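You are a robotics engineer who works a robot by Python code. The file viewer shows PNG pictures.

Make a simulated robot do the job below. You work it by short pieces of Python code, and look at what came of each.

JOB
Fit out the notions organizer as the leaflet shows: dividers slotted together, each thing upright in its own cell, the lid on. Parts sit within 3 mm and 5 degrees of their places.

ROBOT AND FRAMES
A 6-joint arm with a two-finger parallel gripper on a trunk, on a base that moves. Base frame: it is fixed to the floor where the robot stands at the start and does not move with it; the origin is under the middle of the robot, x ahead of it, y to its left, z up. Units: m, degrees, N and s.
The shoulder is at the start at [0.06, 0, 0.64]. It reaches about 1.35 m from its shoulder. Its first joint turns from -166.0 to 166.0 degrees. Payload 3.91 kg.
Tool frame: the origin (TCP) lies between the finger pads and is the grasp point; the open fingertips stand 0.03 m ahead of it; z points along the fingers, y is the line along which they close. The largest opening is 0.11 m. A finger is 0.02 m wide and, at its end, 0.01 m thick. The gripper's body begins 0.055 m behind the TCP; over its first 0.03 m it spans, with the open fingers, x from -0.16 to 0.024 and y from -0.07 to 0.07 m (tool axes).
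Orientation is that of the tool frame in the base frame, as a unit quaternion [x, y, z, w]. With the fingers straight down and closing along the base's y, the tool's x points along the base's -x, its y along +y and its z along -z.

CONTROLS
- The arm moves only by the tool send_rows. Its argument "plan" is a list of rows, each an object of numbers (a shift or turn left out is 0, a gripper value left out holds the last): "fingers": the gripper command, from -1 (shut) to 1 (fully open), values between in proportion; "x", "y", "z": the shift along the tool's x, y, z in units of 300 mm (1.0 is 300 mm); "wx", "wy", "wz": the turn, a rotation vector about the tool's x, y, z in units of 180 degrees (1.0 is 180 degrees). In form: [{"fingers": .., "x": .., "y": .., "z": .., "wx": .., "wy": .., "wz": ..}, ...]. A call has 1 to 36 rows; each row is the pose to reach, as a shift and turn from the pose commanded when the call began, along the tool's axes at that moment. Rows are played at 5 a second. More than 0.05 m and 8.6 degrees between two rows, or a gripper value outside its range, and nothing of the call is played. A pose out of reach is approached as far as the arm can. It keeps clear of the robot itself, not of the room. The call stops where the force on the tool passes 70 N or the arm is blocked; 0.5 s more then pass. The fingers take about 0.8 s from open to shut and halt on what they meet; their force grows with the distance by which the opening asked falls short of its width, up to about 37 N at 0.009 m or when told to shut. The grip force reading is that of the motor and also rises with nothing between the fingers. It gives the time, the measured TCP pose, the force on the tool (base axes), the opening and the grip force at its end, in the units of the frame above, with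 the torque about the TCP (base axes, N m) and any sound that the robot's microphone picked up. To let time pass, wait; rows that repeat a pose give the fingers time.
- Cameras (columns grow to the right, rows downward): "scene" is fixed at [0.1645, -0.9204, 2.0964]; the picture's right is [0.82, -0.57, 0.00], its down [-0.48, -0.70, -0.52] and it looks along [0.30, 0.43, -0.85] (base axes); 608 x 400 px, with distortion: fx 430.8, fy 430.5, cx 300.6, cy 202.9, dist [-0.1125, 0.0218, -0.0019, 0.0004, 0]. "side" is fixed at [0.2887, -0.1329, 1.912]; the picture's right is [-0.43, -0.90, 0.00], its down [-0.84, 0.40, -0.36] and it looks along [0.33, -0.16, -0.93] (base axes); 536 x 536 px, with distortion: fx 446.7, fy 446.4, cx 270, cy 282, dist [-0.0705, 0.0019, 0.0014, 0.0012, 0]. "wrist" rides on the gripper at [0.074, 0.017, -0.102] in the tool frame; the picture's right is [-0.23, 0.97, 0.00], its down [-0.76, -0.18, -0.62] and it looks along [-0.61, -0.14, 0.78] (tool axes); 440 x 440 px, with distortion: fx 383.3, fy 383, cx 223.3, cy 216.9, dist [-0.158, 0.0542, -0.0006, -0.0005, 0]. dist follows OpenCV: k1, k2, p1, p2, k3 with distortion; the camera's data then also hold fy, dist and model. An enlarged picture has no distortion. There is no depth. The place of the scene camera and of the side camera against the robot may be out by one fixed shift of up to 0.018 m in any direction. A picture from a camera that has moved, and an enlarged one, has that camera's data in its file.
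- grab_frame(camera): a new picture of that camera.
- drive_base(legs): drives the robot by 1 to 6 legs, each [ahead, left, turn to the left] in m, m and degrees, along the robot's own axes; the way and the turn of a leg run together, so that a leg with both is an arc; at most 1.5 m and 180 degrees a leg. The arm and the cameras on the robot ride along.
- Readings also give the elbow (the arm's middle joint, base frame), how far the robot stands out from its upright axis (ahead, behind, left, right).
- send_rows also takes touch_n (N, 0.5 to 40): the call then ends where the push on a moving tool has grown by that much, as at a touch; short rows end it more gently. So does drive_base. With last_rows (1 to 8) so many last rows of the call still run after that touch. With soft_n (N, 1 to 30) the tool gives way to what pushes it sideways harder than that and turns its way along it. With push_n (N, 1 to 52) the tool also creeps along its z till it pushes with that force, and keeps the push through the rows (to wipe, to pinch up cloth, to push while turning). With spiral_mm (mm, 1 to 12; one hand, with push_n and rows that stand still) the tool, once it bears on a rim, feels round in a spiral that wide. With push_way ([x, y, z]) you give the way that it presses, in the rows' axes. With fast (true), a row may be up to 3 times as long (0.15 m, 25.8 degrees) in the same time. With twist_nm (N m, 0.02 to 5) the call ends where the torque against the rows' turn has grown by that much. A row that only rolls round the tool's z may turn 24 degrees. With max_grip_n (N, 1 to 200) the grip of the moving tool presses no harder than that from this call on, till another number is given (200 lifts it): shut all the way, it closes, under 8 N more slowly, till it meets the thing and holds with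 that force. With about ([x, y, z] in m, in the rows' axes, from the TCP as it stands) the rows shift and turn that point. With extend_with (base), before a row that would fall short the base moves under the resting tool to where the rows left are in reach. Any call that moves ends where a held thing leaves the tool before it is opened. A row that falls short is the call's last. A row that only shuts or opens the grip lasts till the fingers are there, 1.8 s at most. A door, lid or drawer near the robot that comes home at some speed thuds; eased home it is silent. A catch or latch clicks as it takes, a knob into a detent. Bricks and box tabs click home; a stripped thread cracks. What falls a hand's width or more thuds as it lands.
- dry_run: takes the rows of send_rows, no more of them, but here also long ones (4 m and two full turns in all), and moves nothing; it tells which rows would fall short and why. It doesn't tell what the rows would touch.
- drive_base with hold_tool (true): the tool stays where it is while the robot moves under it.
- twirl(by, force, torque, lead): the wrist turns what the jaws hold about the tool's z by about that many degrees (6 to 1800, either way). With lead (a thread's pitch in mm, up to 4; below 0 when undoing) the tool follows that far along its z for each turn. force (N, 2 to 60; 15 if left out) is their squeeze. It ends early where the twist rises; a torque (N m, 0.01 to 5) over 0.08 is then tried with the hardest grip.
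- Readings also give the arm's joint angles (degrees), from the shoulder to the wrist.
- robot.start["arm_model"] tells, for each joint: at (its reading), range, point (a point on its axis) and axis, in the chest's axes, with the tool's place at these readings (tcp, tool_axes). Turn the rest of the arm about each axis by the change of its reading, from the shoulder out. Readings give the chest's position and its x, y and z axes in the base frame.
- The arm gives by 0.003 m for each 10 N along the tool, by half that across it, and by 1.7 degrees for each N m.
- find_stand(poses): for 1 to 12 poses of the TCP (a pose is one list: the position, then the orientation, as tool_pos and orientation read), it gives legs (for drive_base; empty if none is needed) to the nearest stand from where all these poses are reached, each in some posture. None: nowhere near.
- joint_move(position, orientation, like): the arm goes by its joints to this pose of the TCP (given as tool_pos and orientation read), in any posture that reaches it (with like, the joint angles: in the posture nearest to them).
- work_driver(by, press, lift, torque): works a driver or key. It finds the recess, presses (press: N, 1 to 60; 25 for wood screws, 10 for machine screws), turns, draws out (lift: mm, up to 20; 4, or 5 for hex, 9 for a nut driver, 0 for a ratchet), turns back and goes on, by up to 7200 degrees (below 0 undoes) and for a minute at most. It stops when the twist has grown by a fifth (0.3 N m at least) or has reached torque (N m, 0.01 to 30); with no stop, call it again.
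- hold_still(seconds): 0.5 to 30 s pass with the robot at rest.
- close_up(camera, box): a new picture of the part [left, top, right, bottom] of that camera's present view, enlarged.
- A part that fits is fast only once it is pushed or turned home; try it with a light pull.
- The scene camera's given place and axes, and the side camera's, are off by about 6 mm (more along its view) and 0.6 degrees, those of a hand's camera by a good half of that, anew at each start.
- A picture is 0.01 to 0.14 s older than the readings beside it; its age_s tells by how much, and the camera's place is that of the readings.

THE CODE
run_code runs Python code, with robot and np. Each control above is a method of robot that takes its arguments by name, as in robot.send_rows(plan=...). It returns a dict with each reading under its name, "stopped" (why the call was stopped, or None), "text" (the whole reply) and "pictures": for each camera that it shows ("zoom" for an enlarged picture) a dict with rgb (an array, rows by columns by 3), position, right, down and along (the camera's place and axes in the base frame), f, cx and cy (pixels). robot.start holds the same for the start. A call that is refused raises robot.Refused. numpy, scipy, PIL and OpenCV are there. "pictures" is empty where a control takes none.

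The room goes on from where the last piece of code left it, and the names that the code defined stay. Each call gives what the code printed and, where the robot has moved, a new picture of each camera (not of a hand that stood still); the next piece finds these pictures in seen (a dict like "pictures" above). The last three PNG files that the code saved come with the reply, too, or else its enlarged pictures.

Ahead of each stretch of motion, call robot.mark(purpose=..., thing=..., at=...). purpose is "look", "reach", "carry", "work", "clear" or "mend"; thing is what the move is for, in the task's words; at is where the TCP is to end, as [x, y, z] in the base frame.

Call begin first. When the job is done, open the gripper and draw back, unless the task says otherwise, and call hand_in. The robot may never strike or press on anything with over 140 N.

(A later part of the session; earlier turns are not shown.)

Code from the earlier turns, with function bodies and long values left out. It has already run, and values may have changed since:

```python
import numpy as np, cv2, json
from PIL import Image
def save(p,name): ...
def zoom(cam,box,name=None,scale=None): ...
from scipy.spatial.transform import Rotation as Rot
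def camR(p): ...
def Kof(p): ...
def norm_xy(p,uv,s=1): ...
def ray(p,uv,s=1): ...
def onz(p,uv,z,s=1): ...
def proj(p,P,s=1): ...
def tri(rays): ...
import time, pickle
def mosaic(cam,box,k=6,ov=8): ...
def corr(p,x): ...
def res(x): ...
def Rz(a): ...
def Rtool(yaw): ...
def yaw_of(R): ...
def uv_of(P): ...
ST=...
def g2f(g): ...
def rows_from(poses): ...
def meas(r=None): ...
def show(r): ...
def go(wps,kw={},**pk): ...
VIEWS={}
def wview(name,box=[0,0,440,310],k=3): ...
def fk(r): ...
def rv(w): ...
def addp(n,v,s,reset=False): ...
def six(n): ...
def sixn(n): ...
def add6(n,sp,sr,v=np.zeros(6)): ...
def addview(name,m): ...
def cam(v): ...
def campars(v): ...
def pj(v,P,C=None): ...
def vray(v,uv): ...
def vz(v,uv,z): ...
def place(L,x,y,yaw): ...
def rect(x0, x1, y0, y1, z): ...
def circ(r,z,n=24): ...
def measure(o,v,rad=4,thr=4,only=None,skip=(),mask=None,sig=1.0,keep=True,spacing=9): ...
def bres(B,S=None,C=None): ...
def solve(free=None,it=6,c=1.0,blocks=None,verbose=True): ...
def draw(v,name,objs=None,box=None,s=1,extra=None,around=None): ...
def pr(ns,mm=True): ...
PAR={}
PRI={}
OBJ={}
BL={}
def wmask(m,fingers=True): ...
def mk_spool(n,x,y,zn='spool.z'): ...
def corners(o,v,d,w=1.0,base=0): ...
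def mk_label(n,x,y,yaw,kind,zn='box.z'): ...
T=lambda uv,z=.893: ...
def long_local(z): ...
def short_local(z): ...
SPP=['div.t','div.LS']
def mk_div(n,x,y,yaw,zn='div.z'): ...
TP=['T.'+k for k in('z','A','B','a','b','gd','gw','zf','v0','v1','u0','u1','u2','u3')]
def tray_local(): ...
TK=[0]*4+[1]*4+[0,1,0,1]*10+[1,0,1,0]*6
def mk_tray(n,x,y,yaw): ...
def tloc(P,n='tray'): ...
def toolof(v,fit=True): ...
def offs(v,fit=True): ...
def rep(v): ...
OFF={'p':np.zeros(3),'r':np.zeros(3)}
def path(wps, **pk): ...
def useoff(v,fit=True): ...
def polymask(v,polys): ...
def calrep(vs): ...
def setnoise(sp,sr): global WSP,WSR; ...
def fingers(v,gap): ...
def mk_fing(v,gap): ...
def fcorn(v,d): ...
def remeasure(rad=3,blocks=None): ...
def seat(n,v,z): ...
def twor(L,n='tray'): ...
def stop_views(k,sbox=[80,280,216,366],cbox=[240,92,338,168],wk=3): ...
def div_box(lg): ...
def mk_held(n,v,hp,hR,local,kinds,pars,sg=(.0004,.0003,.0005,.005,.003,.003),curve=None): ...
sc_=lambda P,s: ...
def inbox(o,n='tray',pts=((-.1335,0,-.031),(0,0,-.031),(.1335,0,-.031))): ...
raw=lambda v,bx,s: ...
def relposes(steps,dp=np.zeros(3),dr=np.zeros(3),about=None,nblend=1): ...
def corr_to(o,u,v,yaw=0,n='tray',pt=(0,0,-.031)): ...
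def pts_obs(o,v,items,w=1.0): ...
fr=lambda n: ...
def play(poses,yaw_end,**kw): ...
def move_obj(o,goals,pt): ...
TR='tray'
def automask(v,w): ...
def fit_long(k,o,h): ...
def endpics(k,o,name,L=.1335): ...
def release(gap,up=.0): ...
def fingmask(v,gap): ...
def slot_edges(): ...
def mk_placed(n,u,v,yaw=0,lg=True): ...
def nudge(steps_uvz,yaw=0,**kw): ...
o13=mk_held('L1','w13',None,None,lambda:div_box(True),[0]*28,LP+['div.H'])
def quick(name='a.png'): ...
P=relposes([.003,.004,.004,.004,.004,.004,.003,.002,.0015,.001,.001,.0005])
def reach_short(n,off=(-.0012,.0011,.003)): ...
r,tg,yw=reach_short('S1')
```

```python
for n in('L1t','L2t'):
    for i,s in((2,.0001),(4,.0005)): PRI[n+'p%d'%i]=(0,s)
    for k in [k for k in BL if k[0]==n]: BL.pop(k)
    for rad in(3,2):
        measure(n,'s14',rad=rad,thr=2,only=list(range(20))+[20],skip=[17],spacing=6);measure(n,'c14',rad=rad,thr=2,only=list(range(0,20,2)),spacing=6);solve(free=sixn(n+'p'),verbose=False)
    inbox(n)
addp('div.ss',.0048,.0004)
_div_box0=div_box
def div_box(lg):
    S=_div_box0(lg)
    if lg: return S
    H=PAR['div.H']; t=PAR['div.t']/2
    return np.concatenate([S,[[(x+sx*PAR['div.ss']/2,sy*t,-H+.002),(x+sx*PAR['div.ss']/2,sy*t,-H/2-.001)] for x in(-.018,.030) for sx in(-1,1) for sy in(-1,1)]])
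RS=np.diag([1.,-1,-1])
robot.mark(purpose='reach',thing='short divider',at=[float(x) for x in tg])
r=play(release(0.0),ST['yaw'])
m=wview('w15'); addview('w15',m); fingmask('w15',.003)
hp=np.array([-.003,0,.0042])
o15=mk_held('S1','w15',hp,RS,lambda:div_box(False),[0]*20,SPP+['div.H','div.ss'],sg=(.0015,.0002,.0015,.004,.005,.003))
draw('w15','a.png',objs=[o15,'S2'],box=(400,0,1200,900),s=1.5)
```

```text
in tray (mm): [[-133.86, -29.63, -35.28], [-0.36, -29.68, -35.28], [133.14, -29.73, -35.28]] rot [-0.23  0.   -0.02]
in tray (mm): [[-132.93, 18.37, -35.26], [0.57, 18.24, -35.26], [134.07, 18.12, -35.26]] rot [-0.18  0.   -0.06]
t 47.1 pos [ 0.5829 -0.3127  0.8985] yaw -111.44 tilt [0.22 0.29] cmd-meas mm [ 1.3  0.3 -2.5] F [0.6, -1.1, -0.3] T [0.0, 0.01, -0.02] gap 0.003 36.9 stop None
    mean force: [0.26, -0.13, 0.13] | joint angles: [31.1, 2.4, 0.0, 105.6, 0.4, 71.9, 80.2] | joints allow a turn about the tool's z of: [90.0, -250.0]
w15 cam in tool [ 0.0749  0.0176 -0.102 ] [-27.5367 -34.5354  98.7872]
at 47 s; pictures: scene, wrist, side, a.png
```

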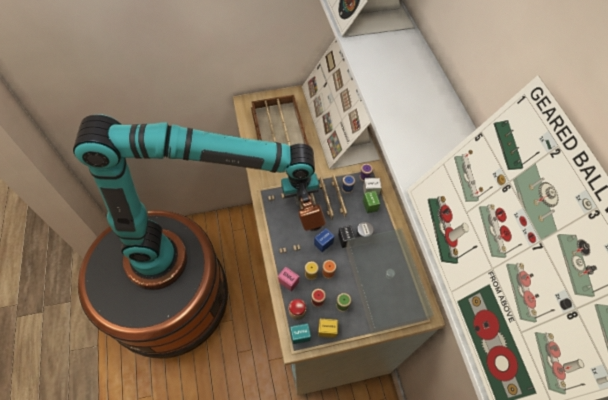

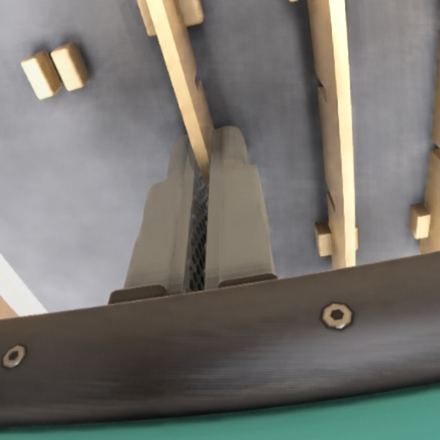

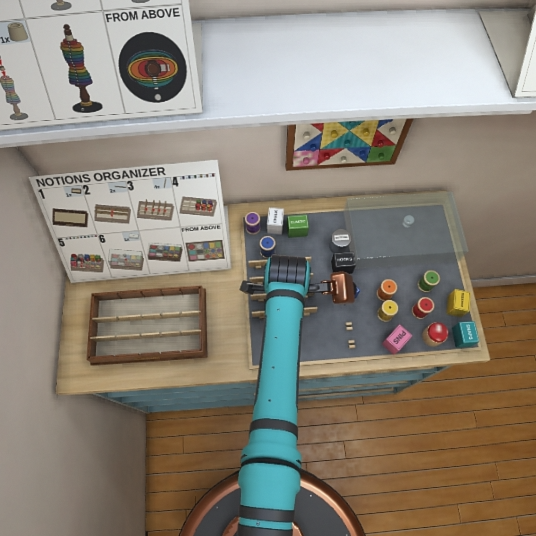

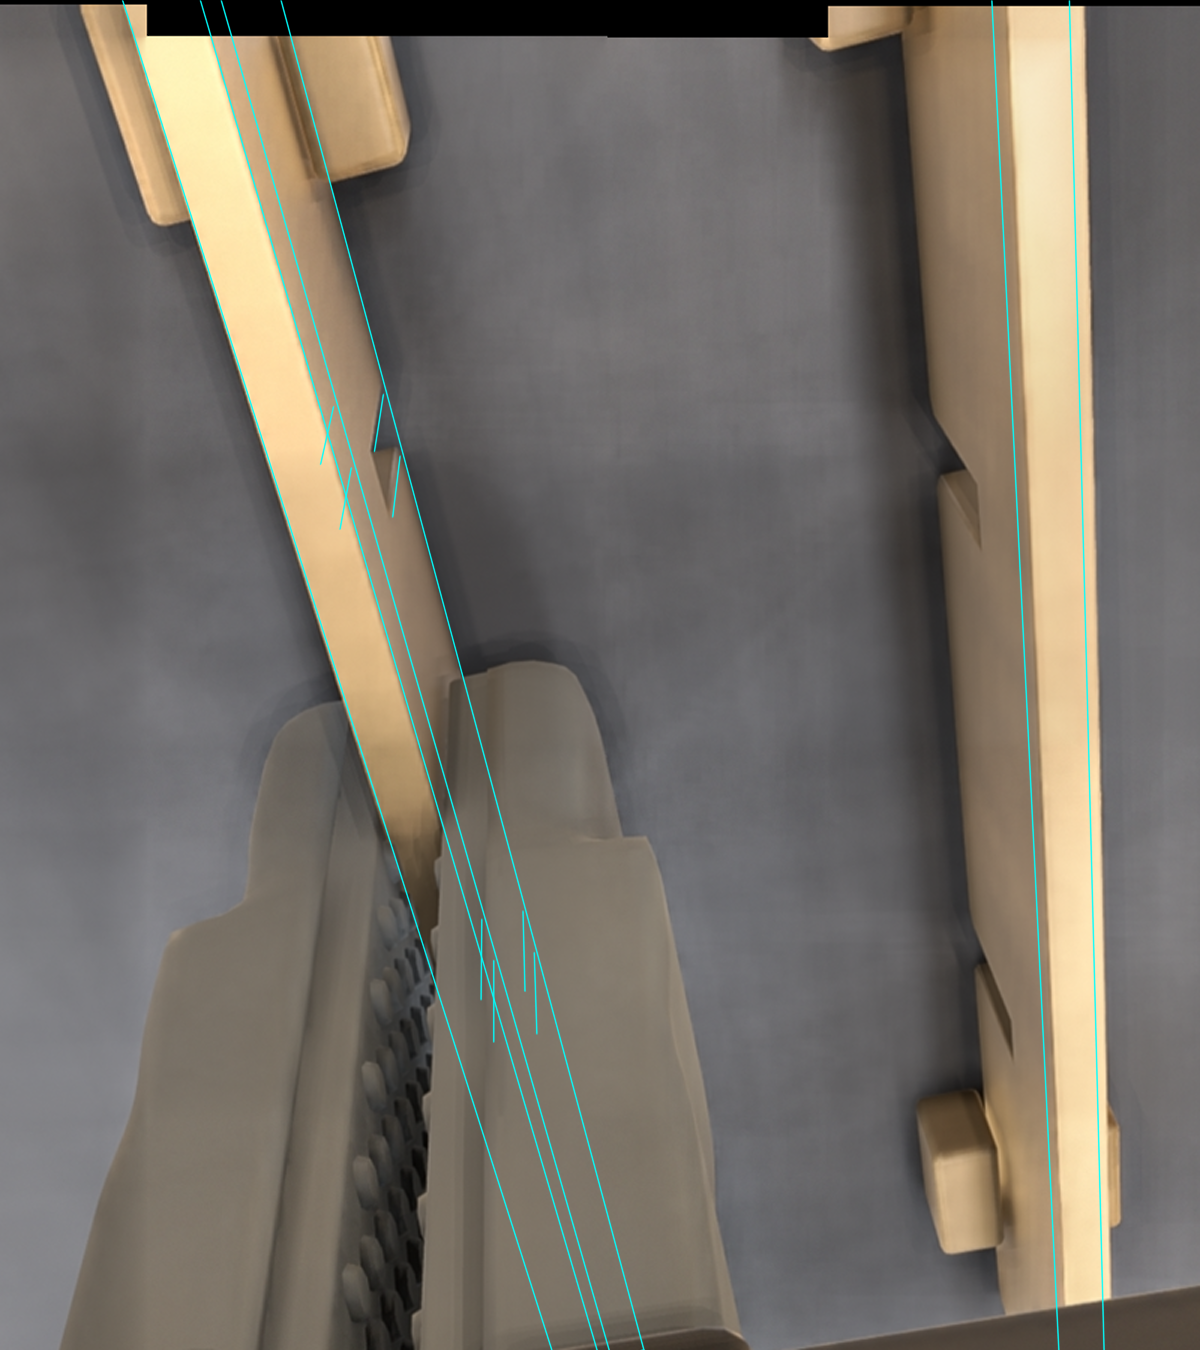

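```python
for a,b in (((992,553),(617,514)),((935,280),(738,353)),((686,302),(688,224)),((738,563),(574,366))):
    P,e=tri([vray('s0',a),vray('c0',b)]); print(tloc(P),e)
# nose lens, seen at stop 10
for a,b in (((1332/1.7,320/1.7),(600/2.2,626/2.2)),):
    P,e=tri([vray('s10',a),vray('c10',b)]); p,R=toolof('w10'); print('lens',R.T@(P-p),e)
print('wall',tloc(vz('c0',(33,76),.8585)),tloc(vz('c0',(452,14),.8585)))
p,R=toolof('w10')
print('wrist housing left',tloc(vz('s10',(20/1.7,200/1.7),p[2]+.215))-tloc(p), 'cam',tloc(vz('s7',(82/1.7,130/1.7),toolof('w7')[0][2]+.12))-tloc(toolof('w7')[0]))
```

```text
[0.2091 0.1407 0.8607] [0.0013 0.0013]
[0.1999 0.2064 0.9831] [0.0001 0.0001]
[0.1006 0.2047 0.9813] [0.0001 0.0001]
[0.1007 0.141  0.8679] [0.0011 0.0011]
lens [-0.1649  0.014  -0.0761] [0.0005 0.0005]
wall [-0.223  -0.1487  0.8585] [-0.2194  0.136   0.8585]
wrist housing left [-0.0529  0.0077  0.215 ] cam [-0.0901  0.0164  0.12  ]
at 47 s; pictures: none, as the robot has not moved
```

```python
def carry_short(u,hp,off=(-.0020,.0016,.003),h=.003):
    ty=np.degrees(PAR[TR+'.yaw']); yw=ty+90
    up=ST['p']+OFF['p']; y0=ST['yaw']
    OFF['p']=np.array(off);OFF['r']=np.radians([-.15,-.05,.2])
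    tg=twor([u,0,PAR['T.z']+h+.031],TR)-Rtool(yw)@hp
    robot.mark(purpose='carry',thing='short divider',at=[float(x) for x in tg])
    W=[(up+[0,0,.075],y0,None),(tg+[0,0,.035],yw,None),(tg,yw,None)]
    P=path(W,acc=.010,end_step=.0035,rad=.04); print(len(P)); r=play(P,yw)
    r=robot.hold_still(seconds=1.0); ST['last']=r; return r
r=carry_short(-.072,hp)
stop_views(16,sbox=[80,280,216,366],cbox=[240,85,338,168]); fingmask('w16',.003)
o16=mk_held('S1','w16',hp,RS,lambda:div_box(False),[0]*20,SPP+['div.H','div.ss'])
rep('w16');draw('w16','a.png',objs=['tray',o16,'L2t','L1t']);draw('s16','b.png',objs=[o16],s=1.5);draw('c16','c.png',objs=[o16],s=2)
```

```text
21
t 52.4 pos [0.7235 0.07   0.9369] yaw -21.68 tilt [0.16 0.2 ] cmd-meas mm [ 2.5 -3.  -2.3] F [-1.0, -0.1, 0.2] T [0.03, 0.01, 0.02] gap 0.003 37.1 stop None
    joint angles: [-6.0, 7.1, 0.0, 95.8, 0.1, 76.7, 27.6] | joints allow a turn about the tool's z of: [140.0, -200.0]
w16 cam in tool [ 0.0733  0.0189 -0.1014] [-27.376  -34.6264  98.6582]
w16 tool [0.7248 0.0698 0.9369] yaw -21.56 tilt [0.15 0.1 ] | act-cmd [-1.23  2.81  2.32] [-0.05 -0.2   0.22] | read-act [-1.2 -1.3  0.5] [ 0.11 -0.   -0.12] | fit [0. 0. 0. 0. 0. 0.]
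at 53 s; pictures: scene, wrist, side, a.png, b.png, c.png
```

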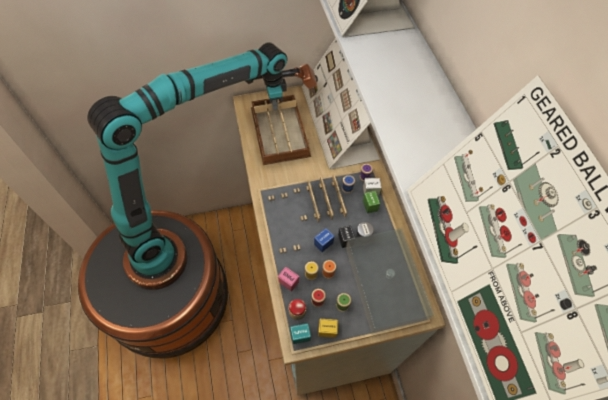

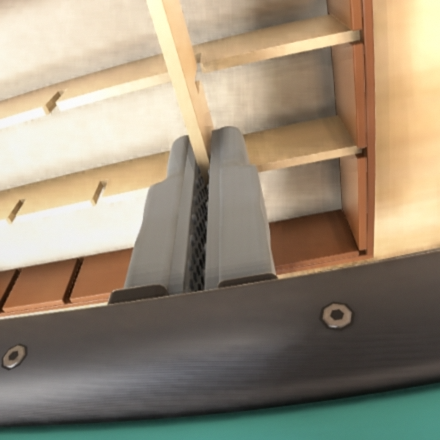

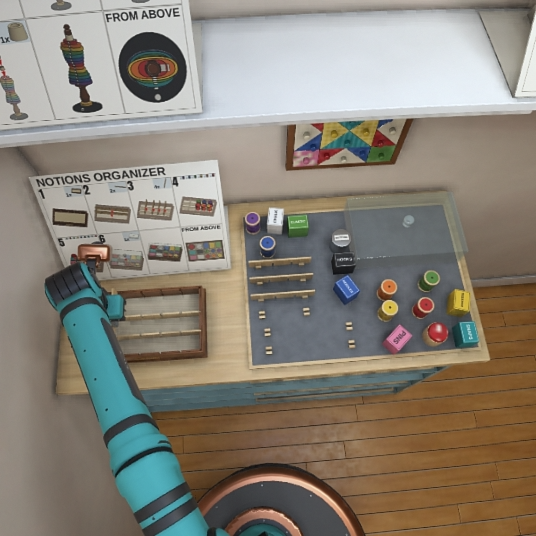

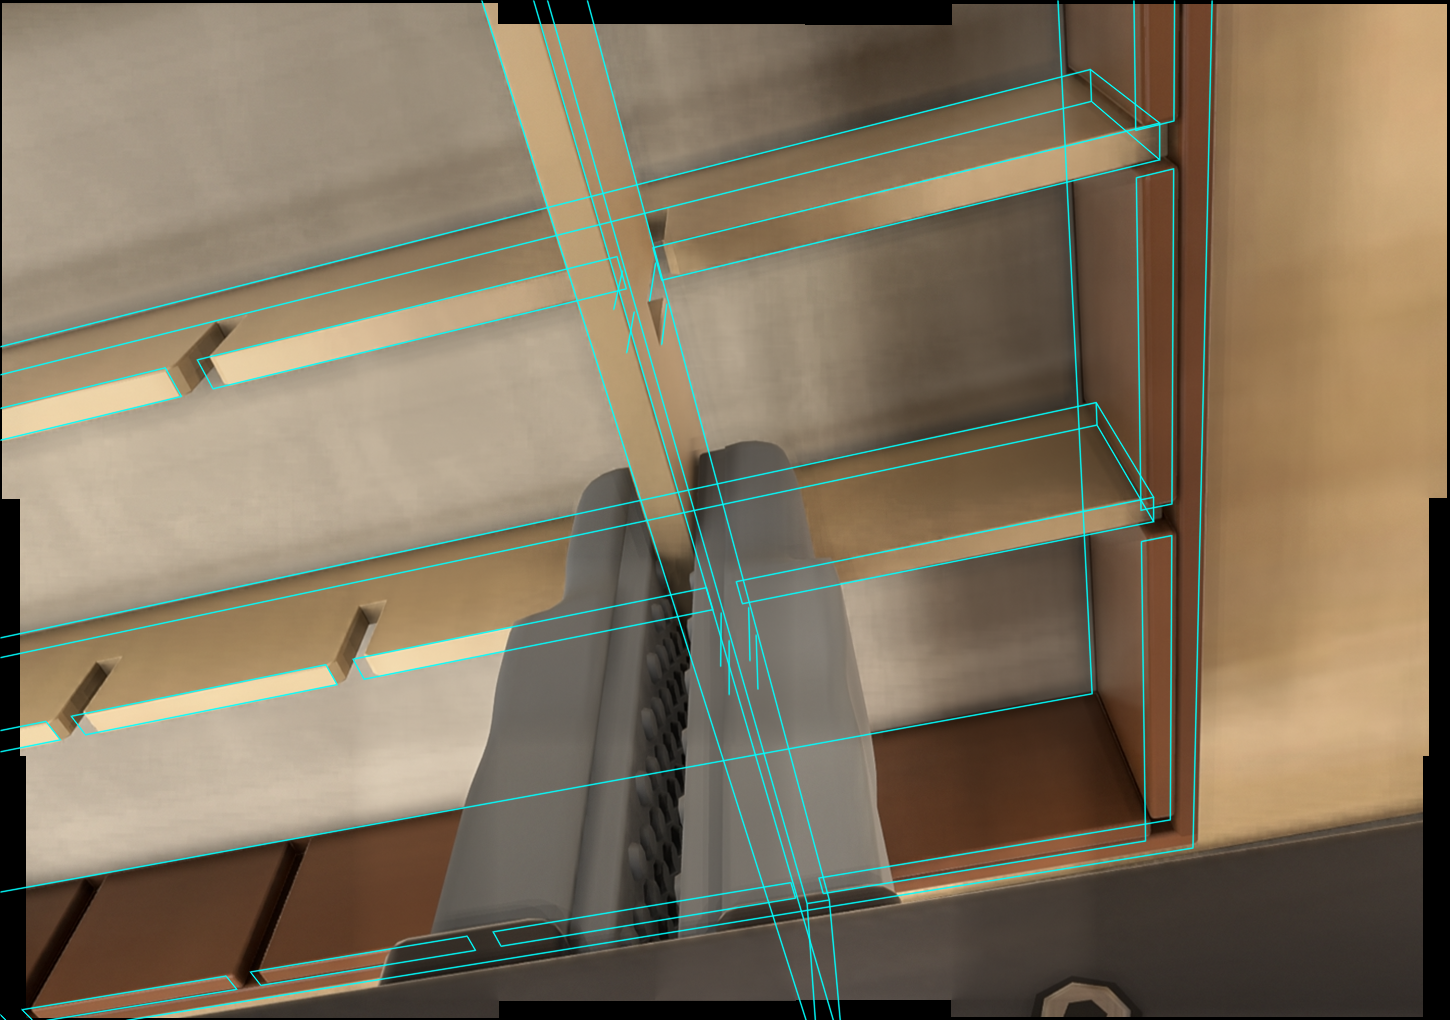

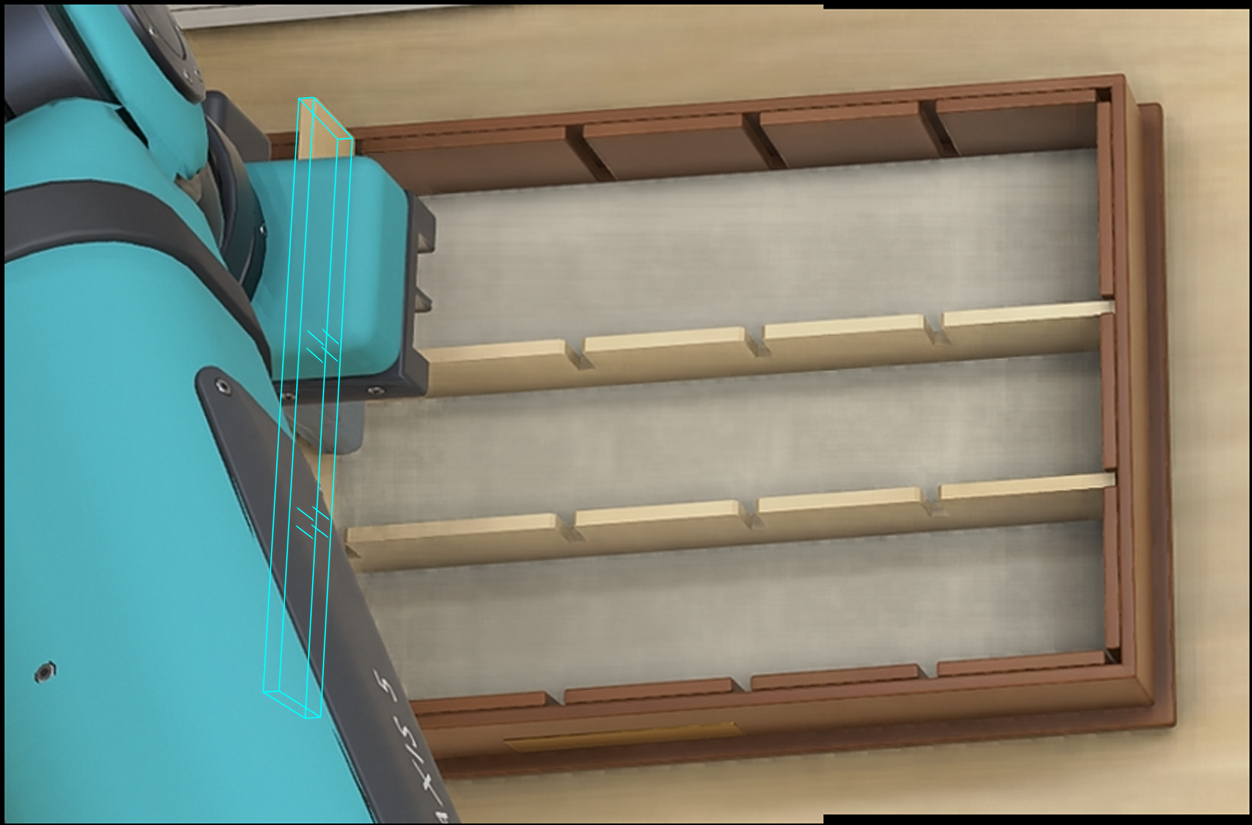

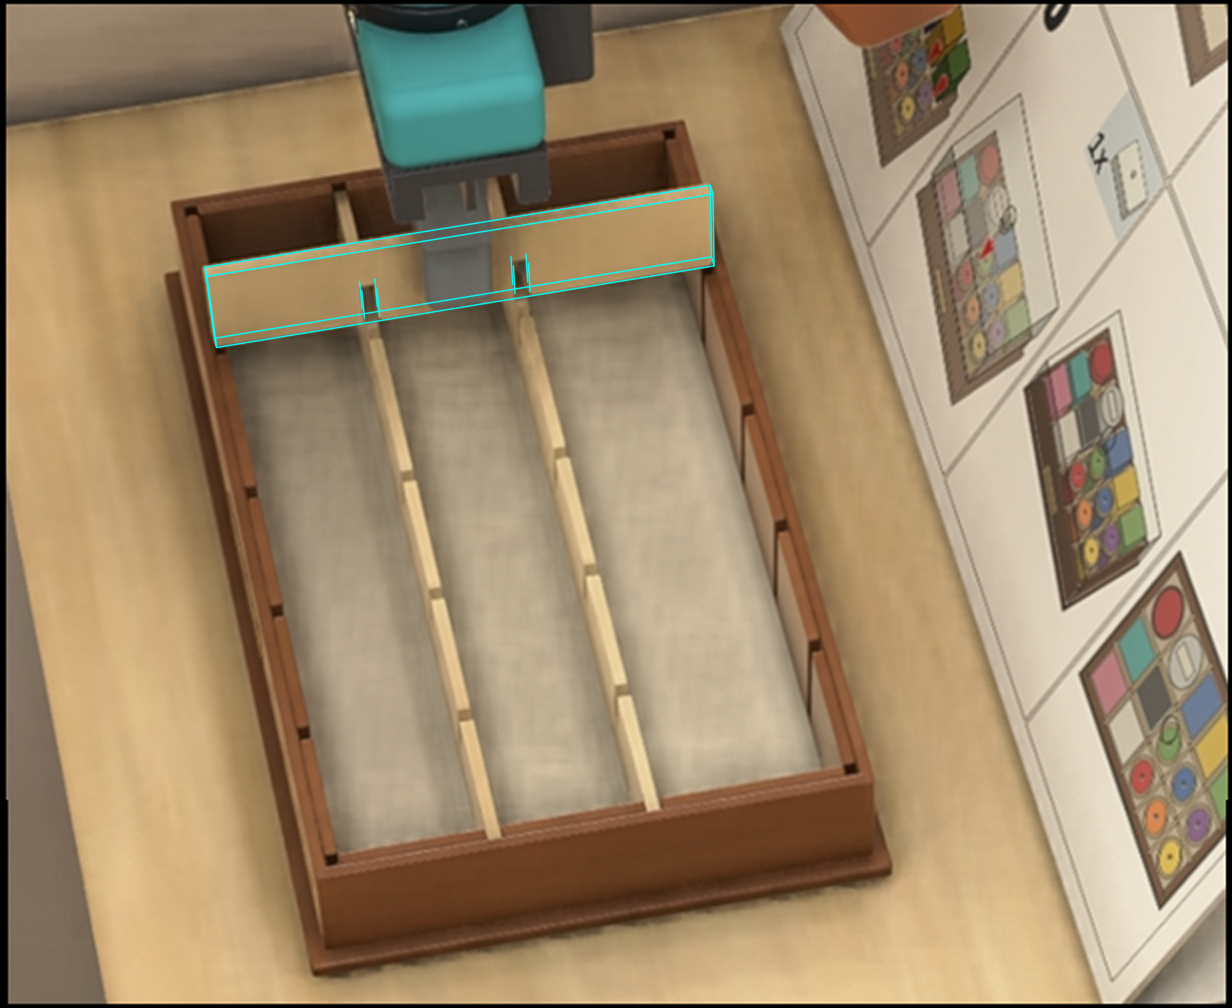

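```python
def hullmask(v,P,grow=4):
    mk=np.zeros(VIEWS[v]['rgb'].shape[:2],np.uint8); o,R,f=cam(v); P=np.asarray(P).reshape(-1,3)
    cv2.fillConvexPoly(mk,cv2.convexHull(np.clip(pj(v,P),-3e4,3e4).astype(np.int32)),1); return cv2.dilate(mk,np.ones((2*grow+1,)*2,np.uint8))>0
SPTS=((-.0795,0,-.031),(0,0,-.031),(.0795,0,-.031))
# tray edges fit for the hand camera: floor lines, seams and the outer silhouette
tr_only=[1,3,5,6,7]+[28+4*i+2 for i in range(5)]+[48+4*i+3 for i in range(3)]+[60+4*i+1 for i in range(3)]
def fit_short(k,o,h,placed=()):
    w,s,c='w%s'%k,'s%s'%k,'c%s'%k; fingmask(w,.003)
    for v in(s,c):
        if v in VIEWS: automask(v,w)
    fr=lambda n:n.startswith((h+'h',w+'_'))
    p,R=OBJ[o]['pose'](); hm=hullmask(w,p+np.array([(x,y,z) for x in(-.0795,.065) for y in(-.002,.002) for z in(0,-.031)])@R.T,8)
    for rad,cc in((10,4),(4,2),(2.5,1)):
        measure(TR,w,rad=rad,thr=2.5,only=tr_only,mask=hm,spacing=10)
        for n in('L1t','L2t'): measure(n,w,rad=rad,thr=2,only=list(range(0,20,2)),mask=hm,spacing=14)
        for n in placed: measure(n,w,rad=rad,thr=2,only=[0,2],mask=hm,spacing=14)
        measure(o,w,rad=4,thr=1.5,only=[0,2,4,16,18],spacing=10)
        if rad<10:
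            if s in VIEWS: measure(o,s,rad=min(rad,3),thr=2,only=[0,2,3,1,6,9,10],spacing=4)
            if c in VIEWS: measure(o,c,rad=min(rad,3),thr=2,only=[0,6,9,10],spacing=4)
        solve(c=cc,free=fr,verbose=rad<3)
    inbox(o,TR,SPTS); rep(w); pr(sixn(h+'h'))
    p,R=OBJ[o]['pose'](); print('   rot vs target',Rot.from_matrix(Rz(-np.degrees(PAR[TR+'.yaw']))@R@Rz(90)).as_rotvec(degrees=True).round(2))
fit_short(16,o16,'S1')
draw('w16','a.png'); draw('c16','c.png',box=(80,70,380,200),s=4.5)
```

```text
fit: n 459 median |r| 0.29 px, >1.5px 2.6%
in tray (mm): [[-72.34, 79.21, 4.01], [-72.68, -0.28, 3.31], [-73.01, -79.78, 2.62]] rot [  0.19   0.59 -90.24]
w16 tool [0.7244 0.0691 0.9371] yaw -21.71 tilt [0.32 0.08] | act-cmd [-1.61  2.11  2.49] [-0.07 -0.37  0.06] | read-act [-0.8 -0.6  0.3] [0.12 0.16 0.03] | fit [-0.55 -0.51 -0.03 -0.3  -2.87 -2.66]
S1h0 0.75(0.09), S1h1 -0.09(0.06), S1h2 -0.82(0.17), S1h3 -1.17(1.42), S1h4 -4.09(3.01), S1h5 1.85(1.34)
   rot vs target [ 0.5   0.26 -0.24]
at 53 s; pictures: a.png, c.png
```

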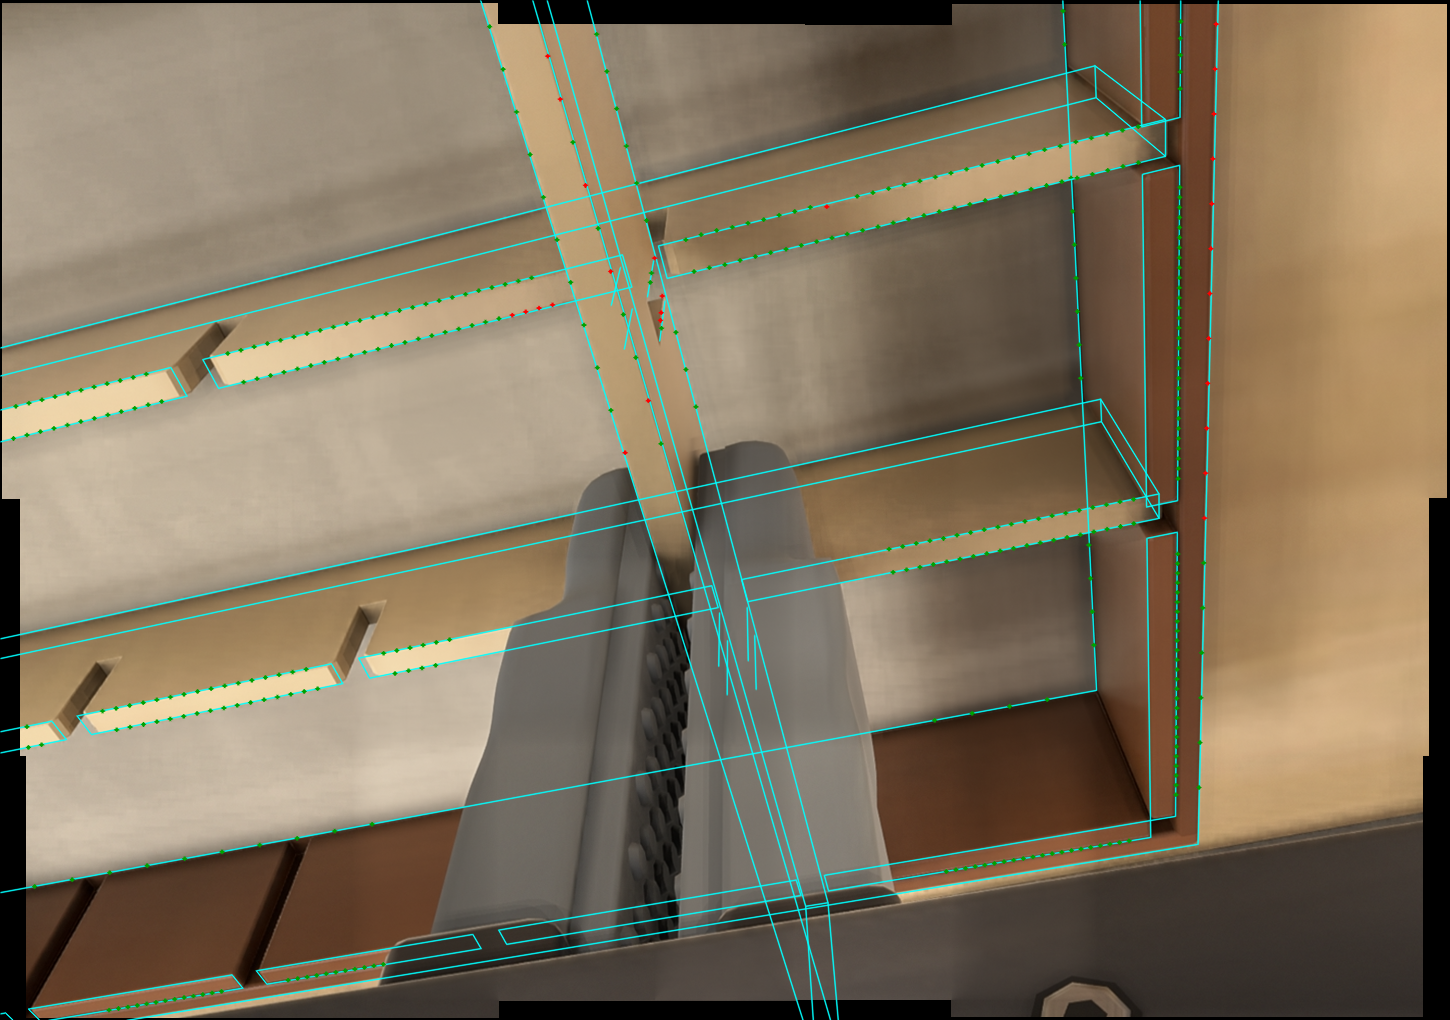

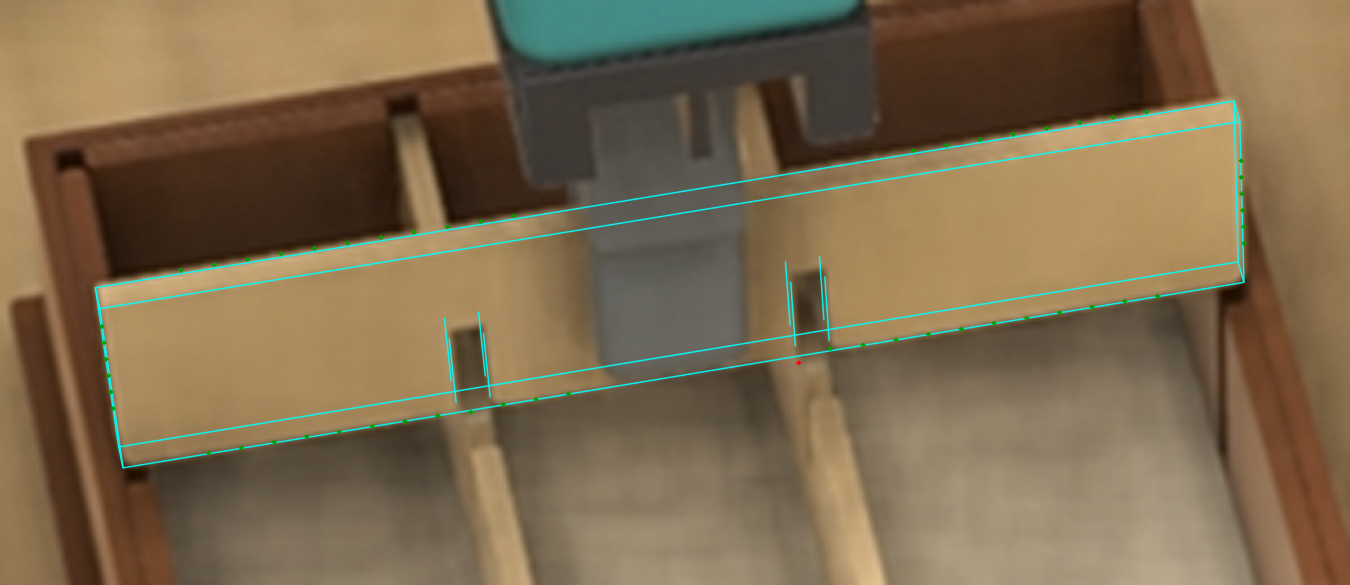

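```python
addp('T.seam',.0003,.0005); TP2=TP+['T.seam']
_tl0=tray_local
SEAM=[i for i,k in enumerate(TK) if k==-2]
def tray_local():
    S=_tl0(); S[SEAM,:,2]-=PAR['T.seam']; return S
OBJ['tray']['pars']=OBJ['tray']['pars']+['T.seam']
tr_only=[5,6,7,4]+SEAM
for (o_,v),B in BL.items():
    if o_=='tray' and v[0]=='w':
        sk=set(B['args'].get('skip',())); on=B['args'].get('only')
        B['args']['only']=[i for i in tr_only if i not in sk and (on is None or i in on)]; B['args']['skip']=()
for k in [k for k in BL if k[0]=='mat' and k[1] in('w2','w3')]: BL.pop(k)
t0=time.time(); remeasure(2.5); solve(it=4); remeasure(2); solve(it=3); print(time.time()-t0)
calrep(['w16']); pr(['T.seam','T.z','T.zf','div.H','div.z','mat.z','div.t','div.LS','div.LL','div.ss','T.gd','T.gw','tray.yaw','fing.z','sidef','scenef','wristf'])
inbox(o16,TR,SPTS); pr(sixn('S1h')); inbox('L1t');inbox('L2t'); inbox(o4:='L2@w4'); inbox(o13)
print([(k,round(float(np.median(abs(bres(B)))),2)) for k,B in BL.items() if np.median(abs(bres(B)))>.35])
draw('w16','a.png')
```

```text
fit: n 6792 median |r| 0.11 px, >1.5px 1.0%
fit: n 6793 median |r| 0.11 px, >1.5px 0.6%
3.4525325298309326
side [ 9.1374 -8.877  13.5689  2.3291 -2.5757 -4.9237] [0.6621 0.7346 0.7768 0.5199 0.5242 0.9163]
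scene [  7.2802 -12.519   13.3117  -7.6911   7.2299  12.0626] [0.995  0.8757 1.1406 0.5191 0.4896 0.9159]
wrist [ 3.4927  3.0725  4.4702 -1.9563  4.7292  3.255 ] [0.145  0.3476 0.3859 0.6785 0.8296 0.8722]
w16 tool [0.7244 0.0691 0.937 ] yaw -21.65 tilt [0.16 0.08] | act-cmd [-1.56  2.18  2.47] [-0.07 -0.21  0.13] | read-act [-0.8 -0.6  0.4] [ 0.12  0.   -0.03] | fit [-0.28 -0.51  0.13 -0.22 -0.15 -1.55]
T.seam 0.04(0.10), T.z 898.54(0.52), T.zf 862.78(0.52), div.H 31.78(0.12), div.z 894.09(0.53), mat.z 862.94(0.55), div.t 3.93(0.01), div.LS 158.96(0.12), div.LL 266.97(0.13), div.ss 4.49(0.14), T.gd 4.10(0.03), T.gw 4.96(0.08), tray.yaw -111.55(0.05), fing.z 24.70(0.62), sidef -0.00(0.49), scenef 0.15(0.48), wristf -0.10(0.47)
in tray (mm): [[-72.29, 79.04, 4.31], [-72.55, -0.46, 3.77], [-72.81, -79.96, 3.23]] rot [  0.14   0.47 -90.19]
S1h0 0.95(0.27), S1h1 -0.09(0.09), S1h2 -0.46(0.46), S1h3 -1.21(1.53), S1h4 -4.69(2.96), S1h5 1.49(1.55)
in tray (mm): [[-133.69, -29.68, -35.01], [-0.19, -29.71, -35.02], [133.31, -29.73, -35.02]] rot [-0.16  0.   -0.01]
in tray (mm): [[-132.78, 18.36, -34.96], [0.72, 18.26, -34.96], [134.22, 18.16, -34.96]] rot [-0.02 -0.   -0.04]
in tray (mm): [[-133.86, 17.27, 5.31], [-0.36, 17.35, 5.81], [133.14, 17.44, 6.32]] rot [-0.1  -0.22  0.04]
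in tray (mm): [[-132.84, -30.48, 1.7], [0.66, -30.2, 1.43], [134.16, -29.92, 1.15]] rot [-0.05  0.12  0.12]
[(('fingw2', 'w2'), 0.38), (('L2b@w7', 'w7'), 0.35), (('S1@w16', 'w16'), 0.65)]
at 53 s; pictures: a.png
```

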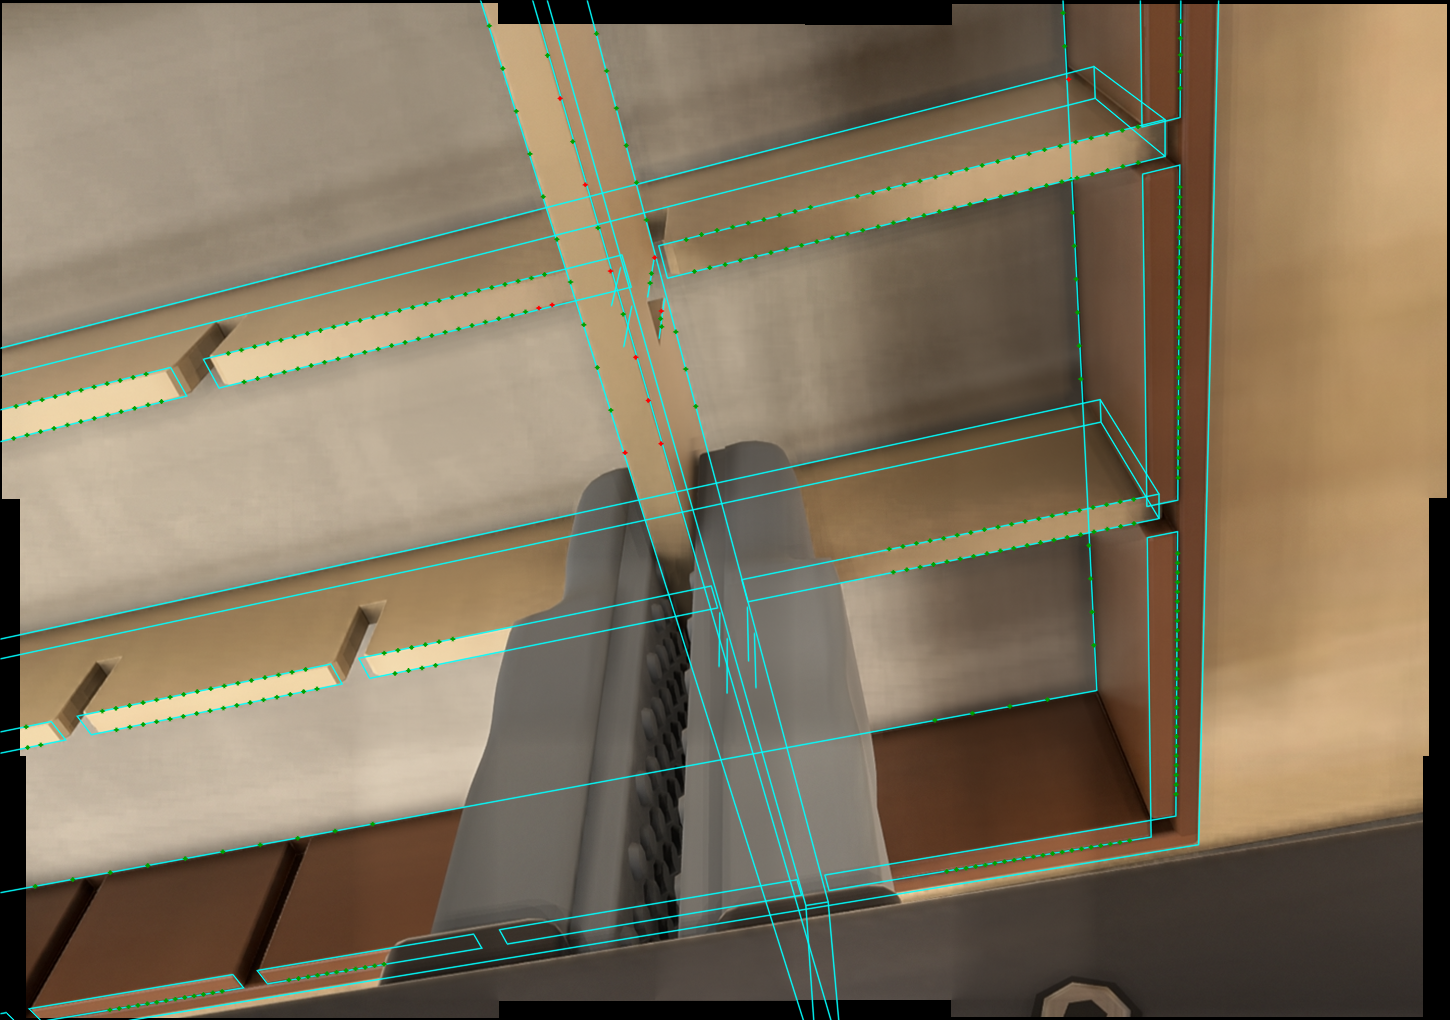

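```python
r=nudge([(.0003,.0002,-.0005),(.00055,.0004,-.001),(.00055,.0004,-.001),(.00055,.0004,-.001)],yaw=.2)
def short_stop(k,h,placed=()):
    stop_views(k,sbox=[80,280,216,366],cbox=[240,85,338,168])
    o=mk_held(h,'w%d'%k,None,None,lambda:div_box(False),[0]*20,SPP+['div.H','div.ss']); fit_short(k,o,h,placed)
    p,R=OBJ[o]['pose'](); draw('c%d'%k,'c.png',around=p+np.array([(x,0,z) for x in(-.08,.08) for z in(0,-.032)])@R.T,s=4); return o
o17=short_stop(17,'S1')
```

```text
t 54.3 pos [0.7233 0.0682 0.935 ] yaw -21.68 tilt [0.16 0.2 ] cmd-meas mm [ 2.9 -1.9 -1.4] F [0.0, 0.5, 0.6] T [0.01, 0.0, 0.01] gap 0.003 37.2 stop None
    mean force: [-0.12, 0.1, -0.4] | joint angles: [-5.8, 7.0, 0.0, 96.0, 0.1, 76.5, 27.5] | joints allow a turn about the tool's z of: [140.0, -200.0]
w17 cam in tool [ 0.0732  0.0178 -0.1031] [-27.4053 -34.5252  98.7074]
fit: n 531 median |r| 0.22 px, >1.5px 1.7%
in tray (mm): [[-72.02, 78.62, 3.27], [-72.33, -0.87, 2.64], [-72.64, -80.37, 2.0]] rot [  0.16   0.56 -90.22]
w17 tool [0.724  0.0691 0.9358] yaw -21.64 tilt [0.13 0.1 ] | act-cmd [-2.19  2.82  2.26] [-0.05 -0.18 -0.07] | read-act [-0.7 -0.9 -0.8] [ 0.1  -0.03 -0.04] | fit [-0.08  0.83 -0.33 -1.63  0.43 -1.28]
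S1h0 0.98(0.07), S1h1 -0.14(0.05), S1h2 -0.54(0.11), S1h3 -1.88(0.99), S1h4 -6.64(2.25), S1h5 2.18(1.00)
   rot vs target [ 0.46  0.25 -0.22]
at 54 s; pictures: scene, wrist, side, c.png
```

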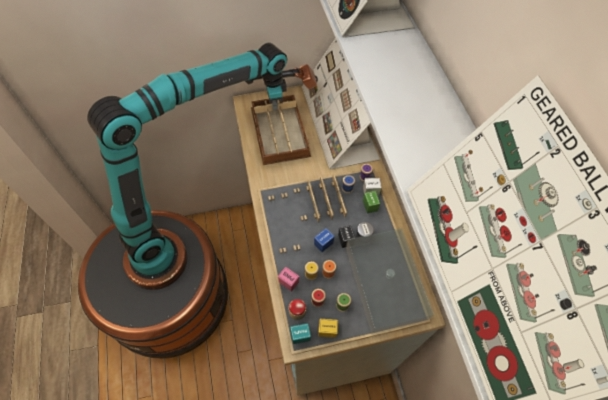

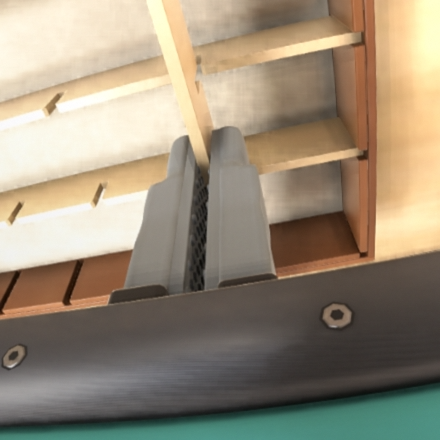

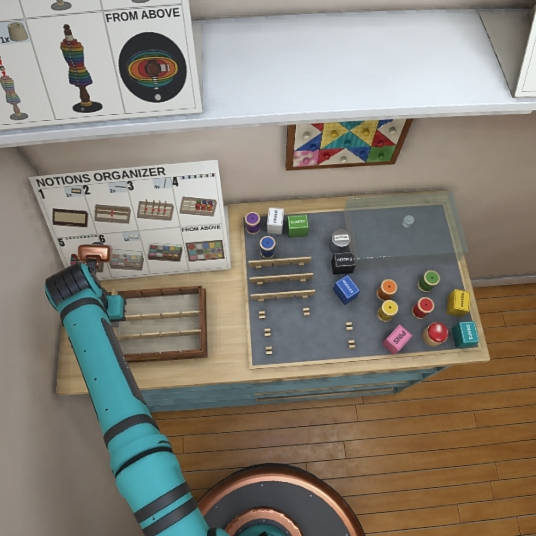

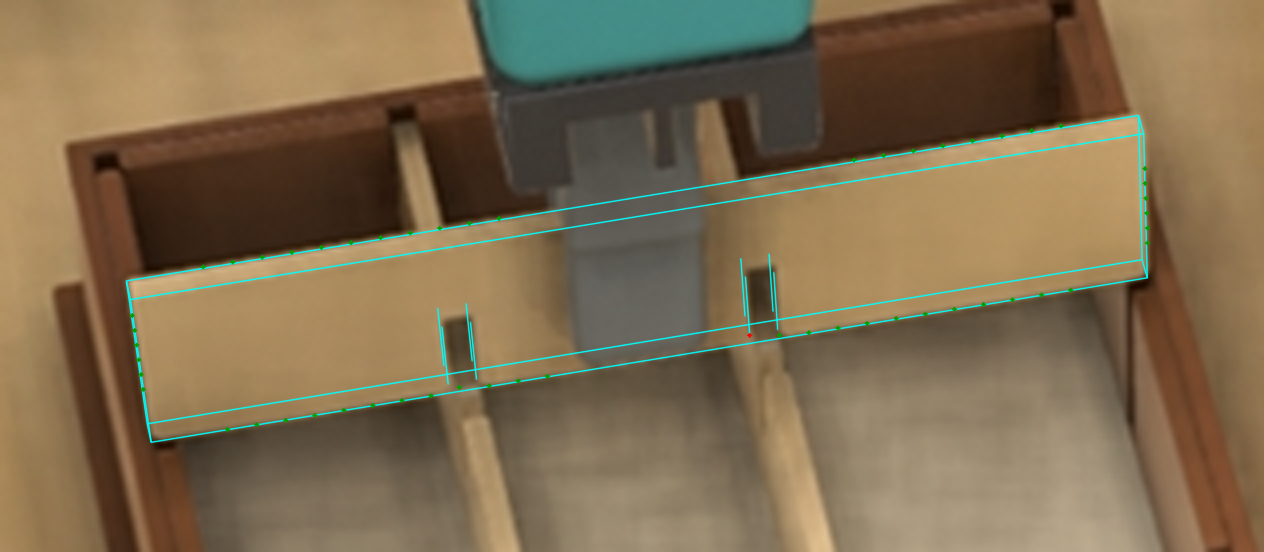

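```python
r=nudge([(.0002,.0005,-.0004),(.00035,.00085,-.0007),(.00035,.00085,-.0007),(.00035,.00085,-.0007)],yaw=.2)
o18=short_stop(18,'S1')
```

```text
t 55.2 pos [0.7247 0.0674 0.9353] yaw -21.20 tilt [0.13 0.09] cmd-meas mm [ 2.1 -1.7 -2.4] F [1.0, -0.3, -1.0] T [-0.01, 0.02, -0.02] gap 0.003 36.9 stop None
    mean force: [0.04, -0.4, -0.1] | joint angles: [-5.7, 7.2, 0.0, 95.9, 0.1, 76.6, 26.9] | joints allow a turn about the tool's z of: [140.0, -200.0]
w18 cam in tool [ 0.0738  0.0173 -0.1021] [-27.3725 -34.5616  98.7291]
fit: n 632 median |r| 0.22 px, >1.5px 1.9%
in tray (mm): [[-72.04, 80.18, 2.93], [-71.68, 0.68, 2.27], [-71.32, -78.82, 1.61]] rot [  0.2    0.54 -89.74]
w18 tool [0.7252 0.068  0.9355] yaw -21.14 tilt [0.09 0.07] | act-cmd [-1.63  2.29  2.58] [-0.08 -0.14  0.23] | read-act [-0.5 -0.6 -0.2] [ 0.02 -0.04 -0.06] | fit [ 0.53  0.49  0.11  0.2   0.44 -0.2 ]
S1h0 1.00(0.05), S1h1 -0.16(0.04), S1h2 -0.56(0.09), S1h3 -2.10(0.81), S1h4 -7.29(1.89), S1h5 2.49(0.82)
   rot vs target [0.48 0.22 0.26]
at 55 s; pictures: scene, wrist, side, c.png
```

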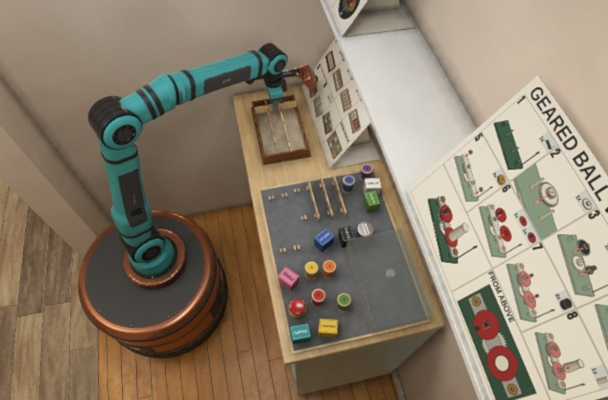

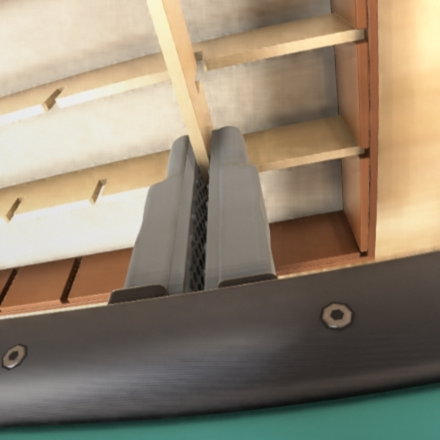

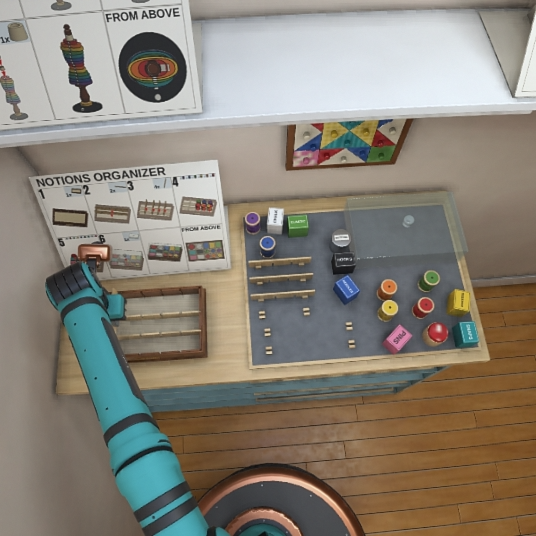

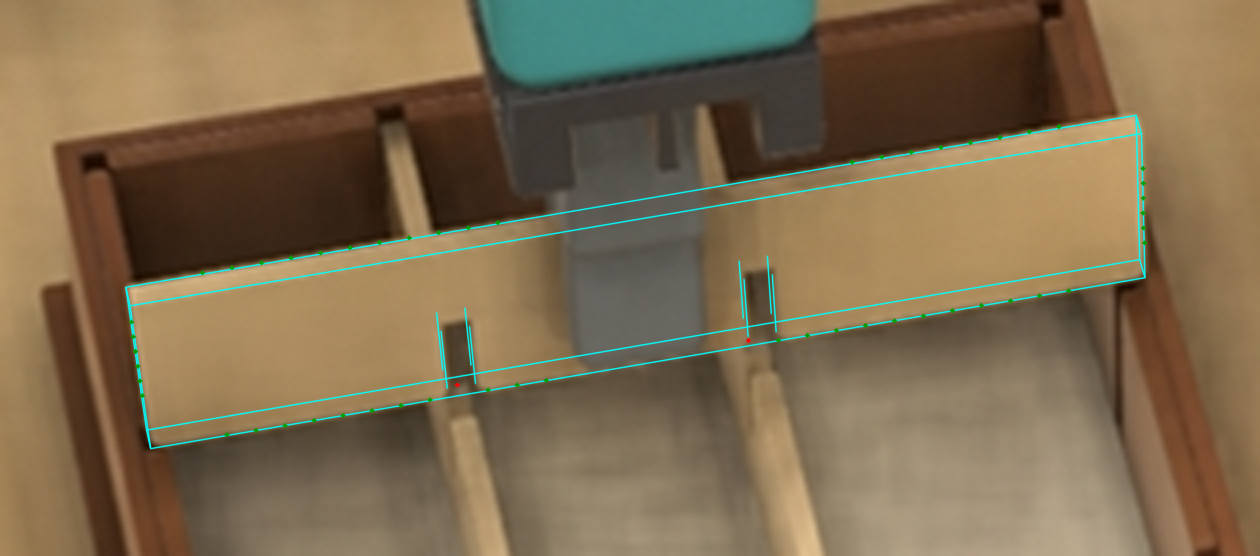

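```python
OFF['p']=np.array([-.0016,.0023,.0025])
S_=np.array([(-.7,0,-.3),(-1.2,-.1,-.7),(-1.0,-.2,-1.2),(-.3,-.3,-1.5),(0,-.6,-1.8),(-.4,-.8,-2.2),(-.7,-.8,-2.6),(-.35,-.8,-3.1),(-.3,-.7,-4),(-.3,-.7,-5.2),(-.3,-.7,-6.5)])*1e-3
r=nudge(S_,yaw=-.27,touch_n=3)
def quick2(name='a.png'):
    c=mosaic('scene',[240,92,338,160],6); w=zoom('wrist',[100,0,340,240])
    f=lambda im,h:cv2.resize(np.asarray(im,np.uint8),(int(h*im.shape[1]/im.shape[0]),h),interpolation=cv2.INTER_CUBIC)
    Image.fromarray(np.hstack([f(c['rgb'],700),f(w['rgb'],700)])).save(name)
quick2()
```

```text
t 57.9 pos [0.7239 0.0676 0.9286] yaw -21.79 tilt [0.04 0.23] cmd-meas mm [ 2.4 -1.4 -2.2] F [0.6, -0.4, 0.5] T [-0.01, -0.03, 0.02] gap 0.003 37.1 stop None
    joint angles: [-5.8, 7.2, 0.0, 96.5, 0.1, 75.9, 27.4] | joints allow a turn about the tool's z of: [140.0, -200.0]
at 58 s; pictures: scene, wrist, side, a.png
```

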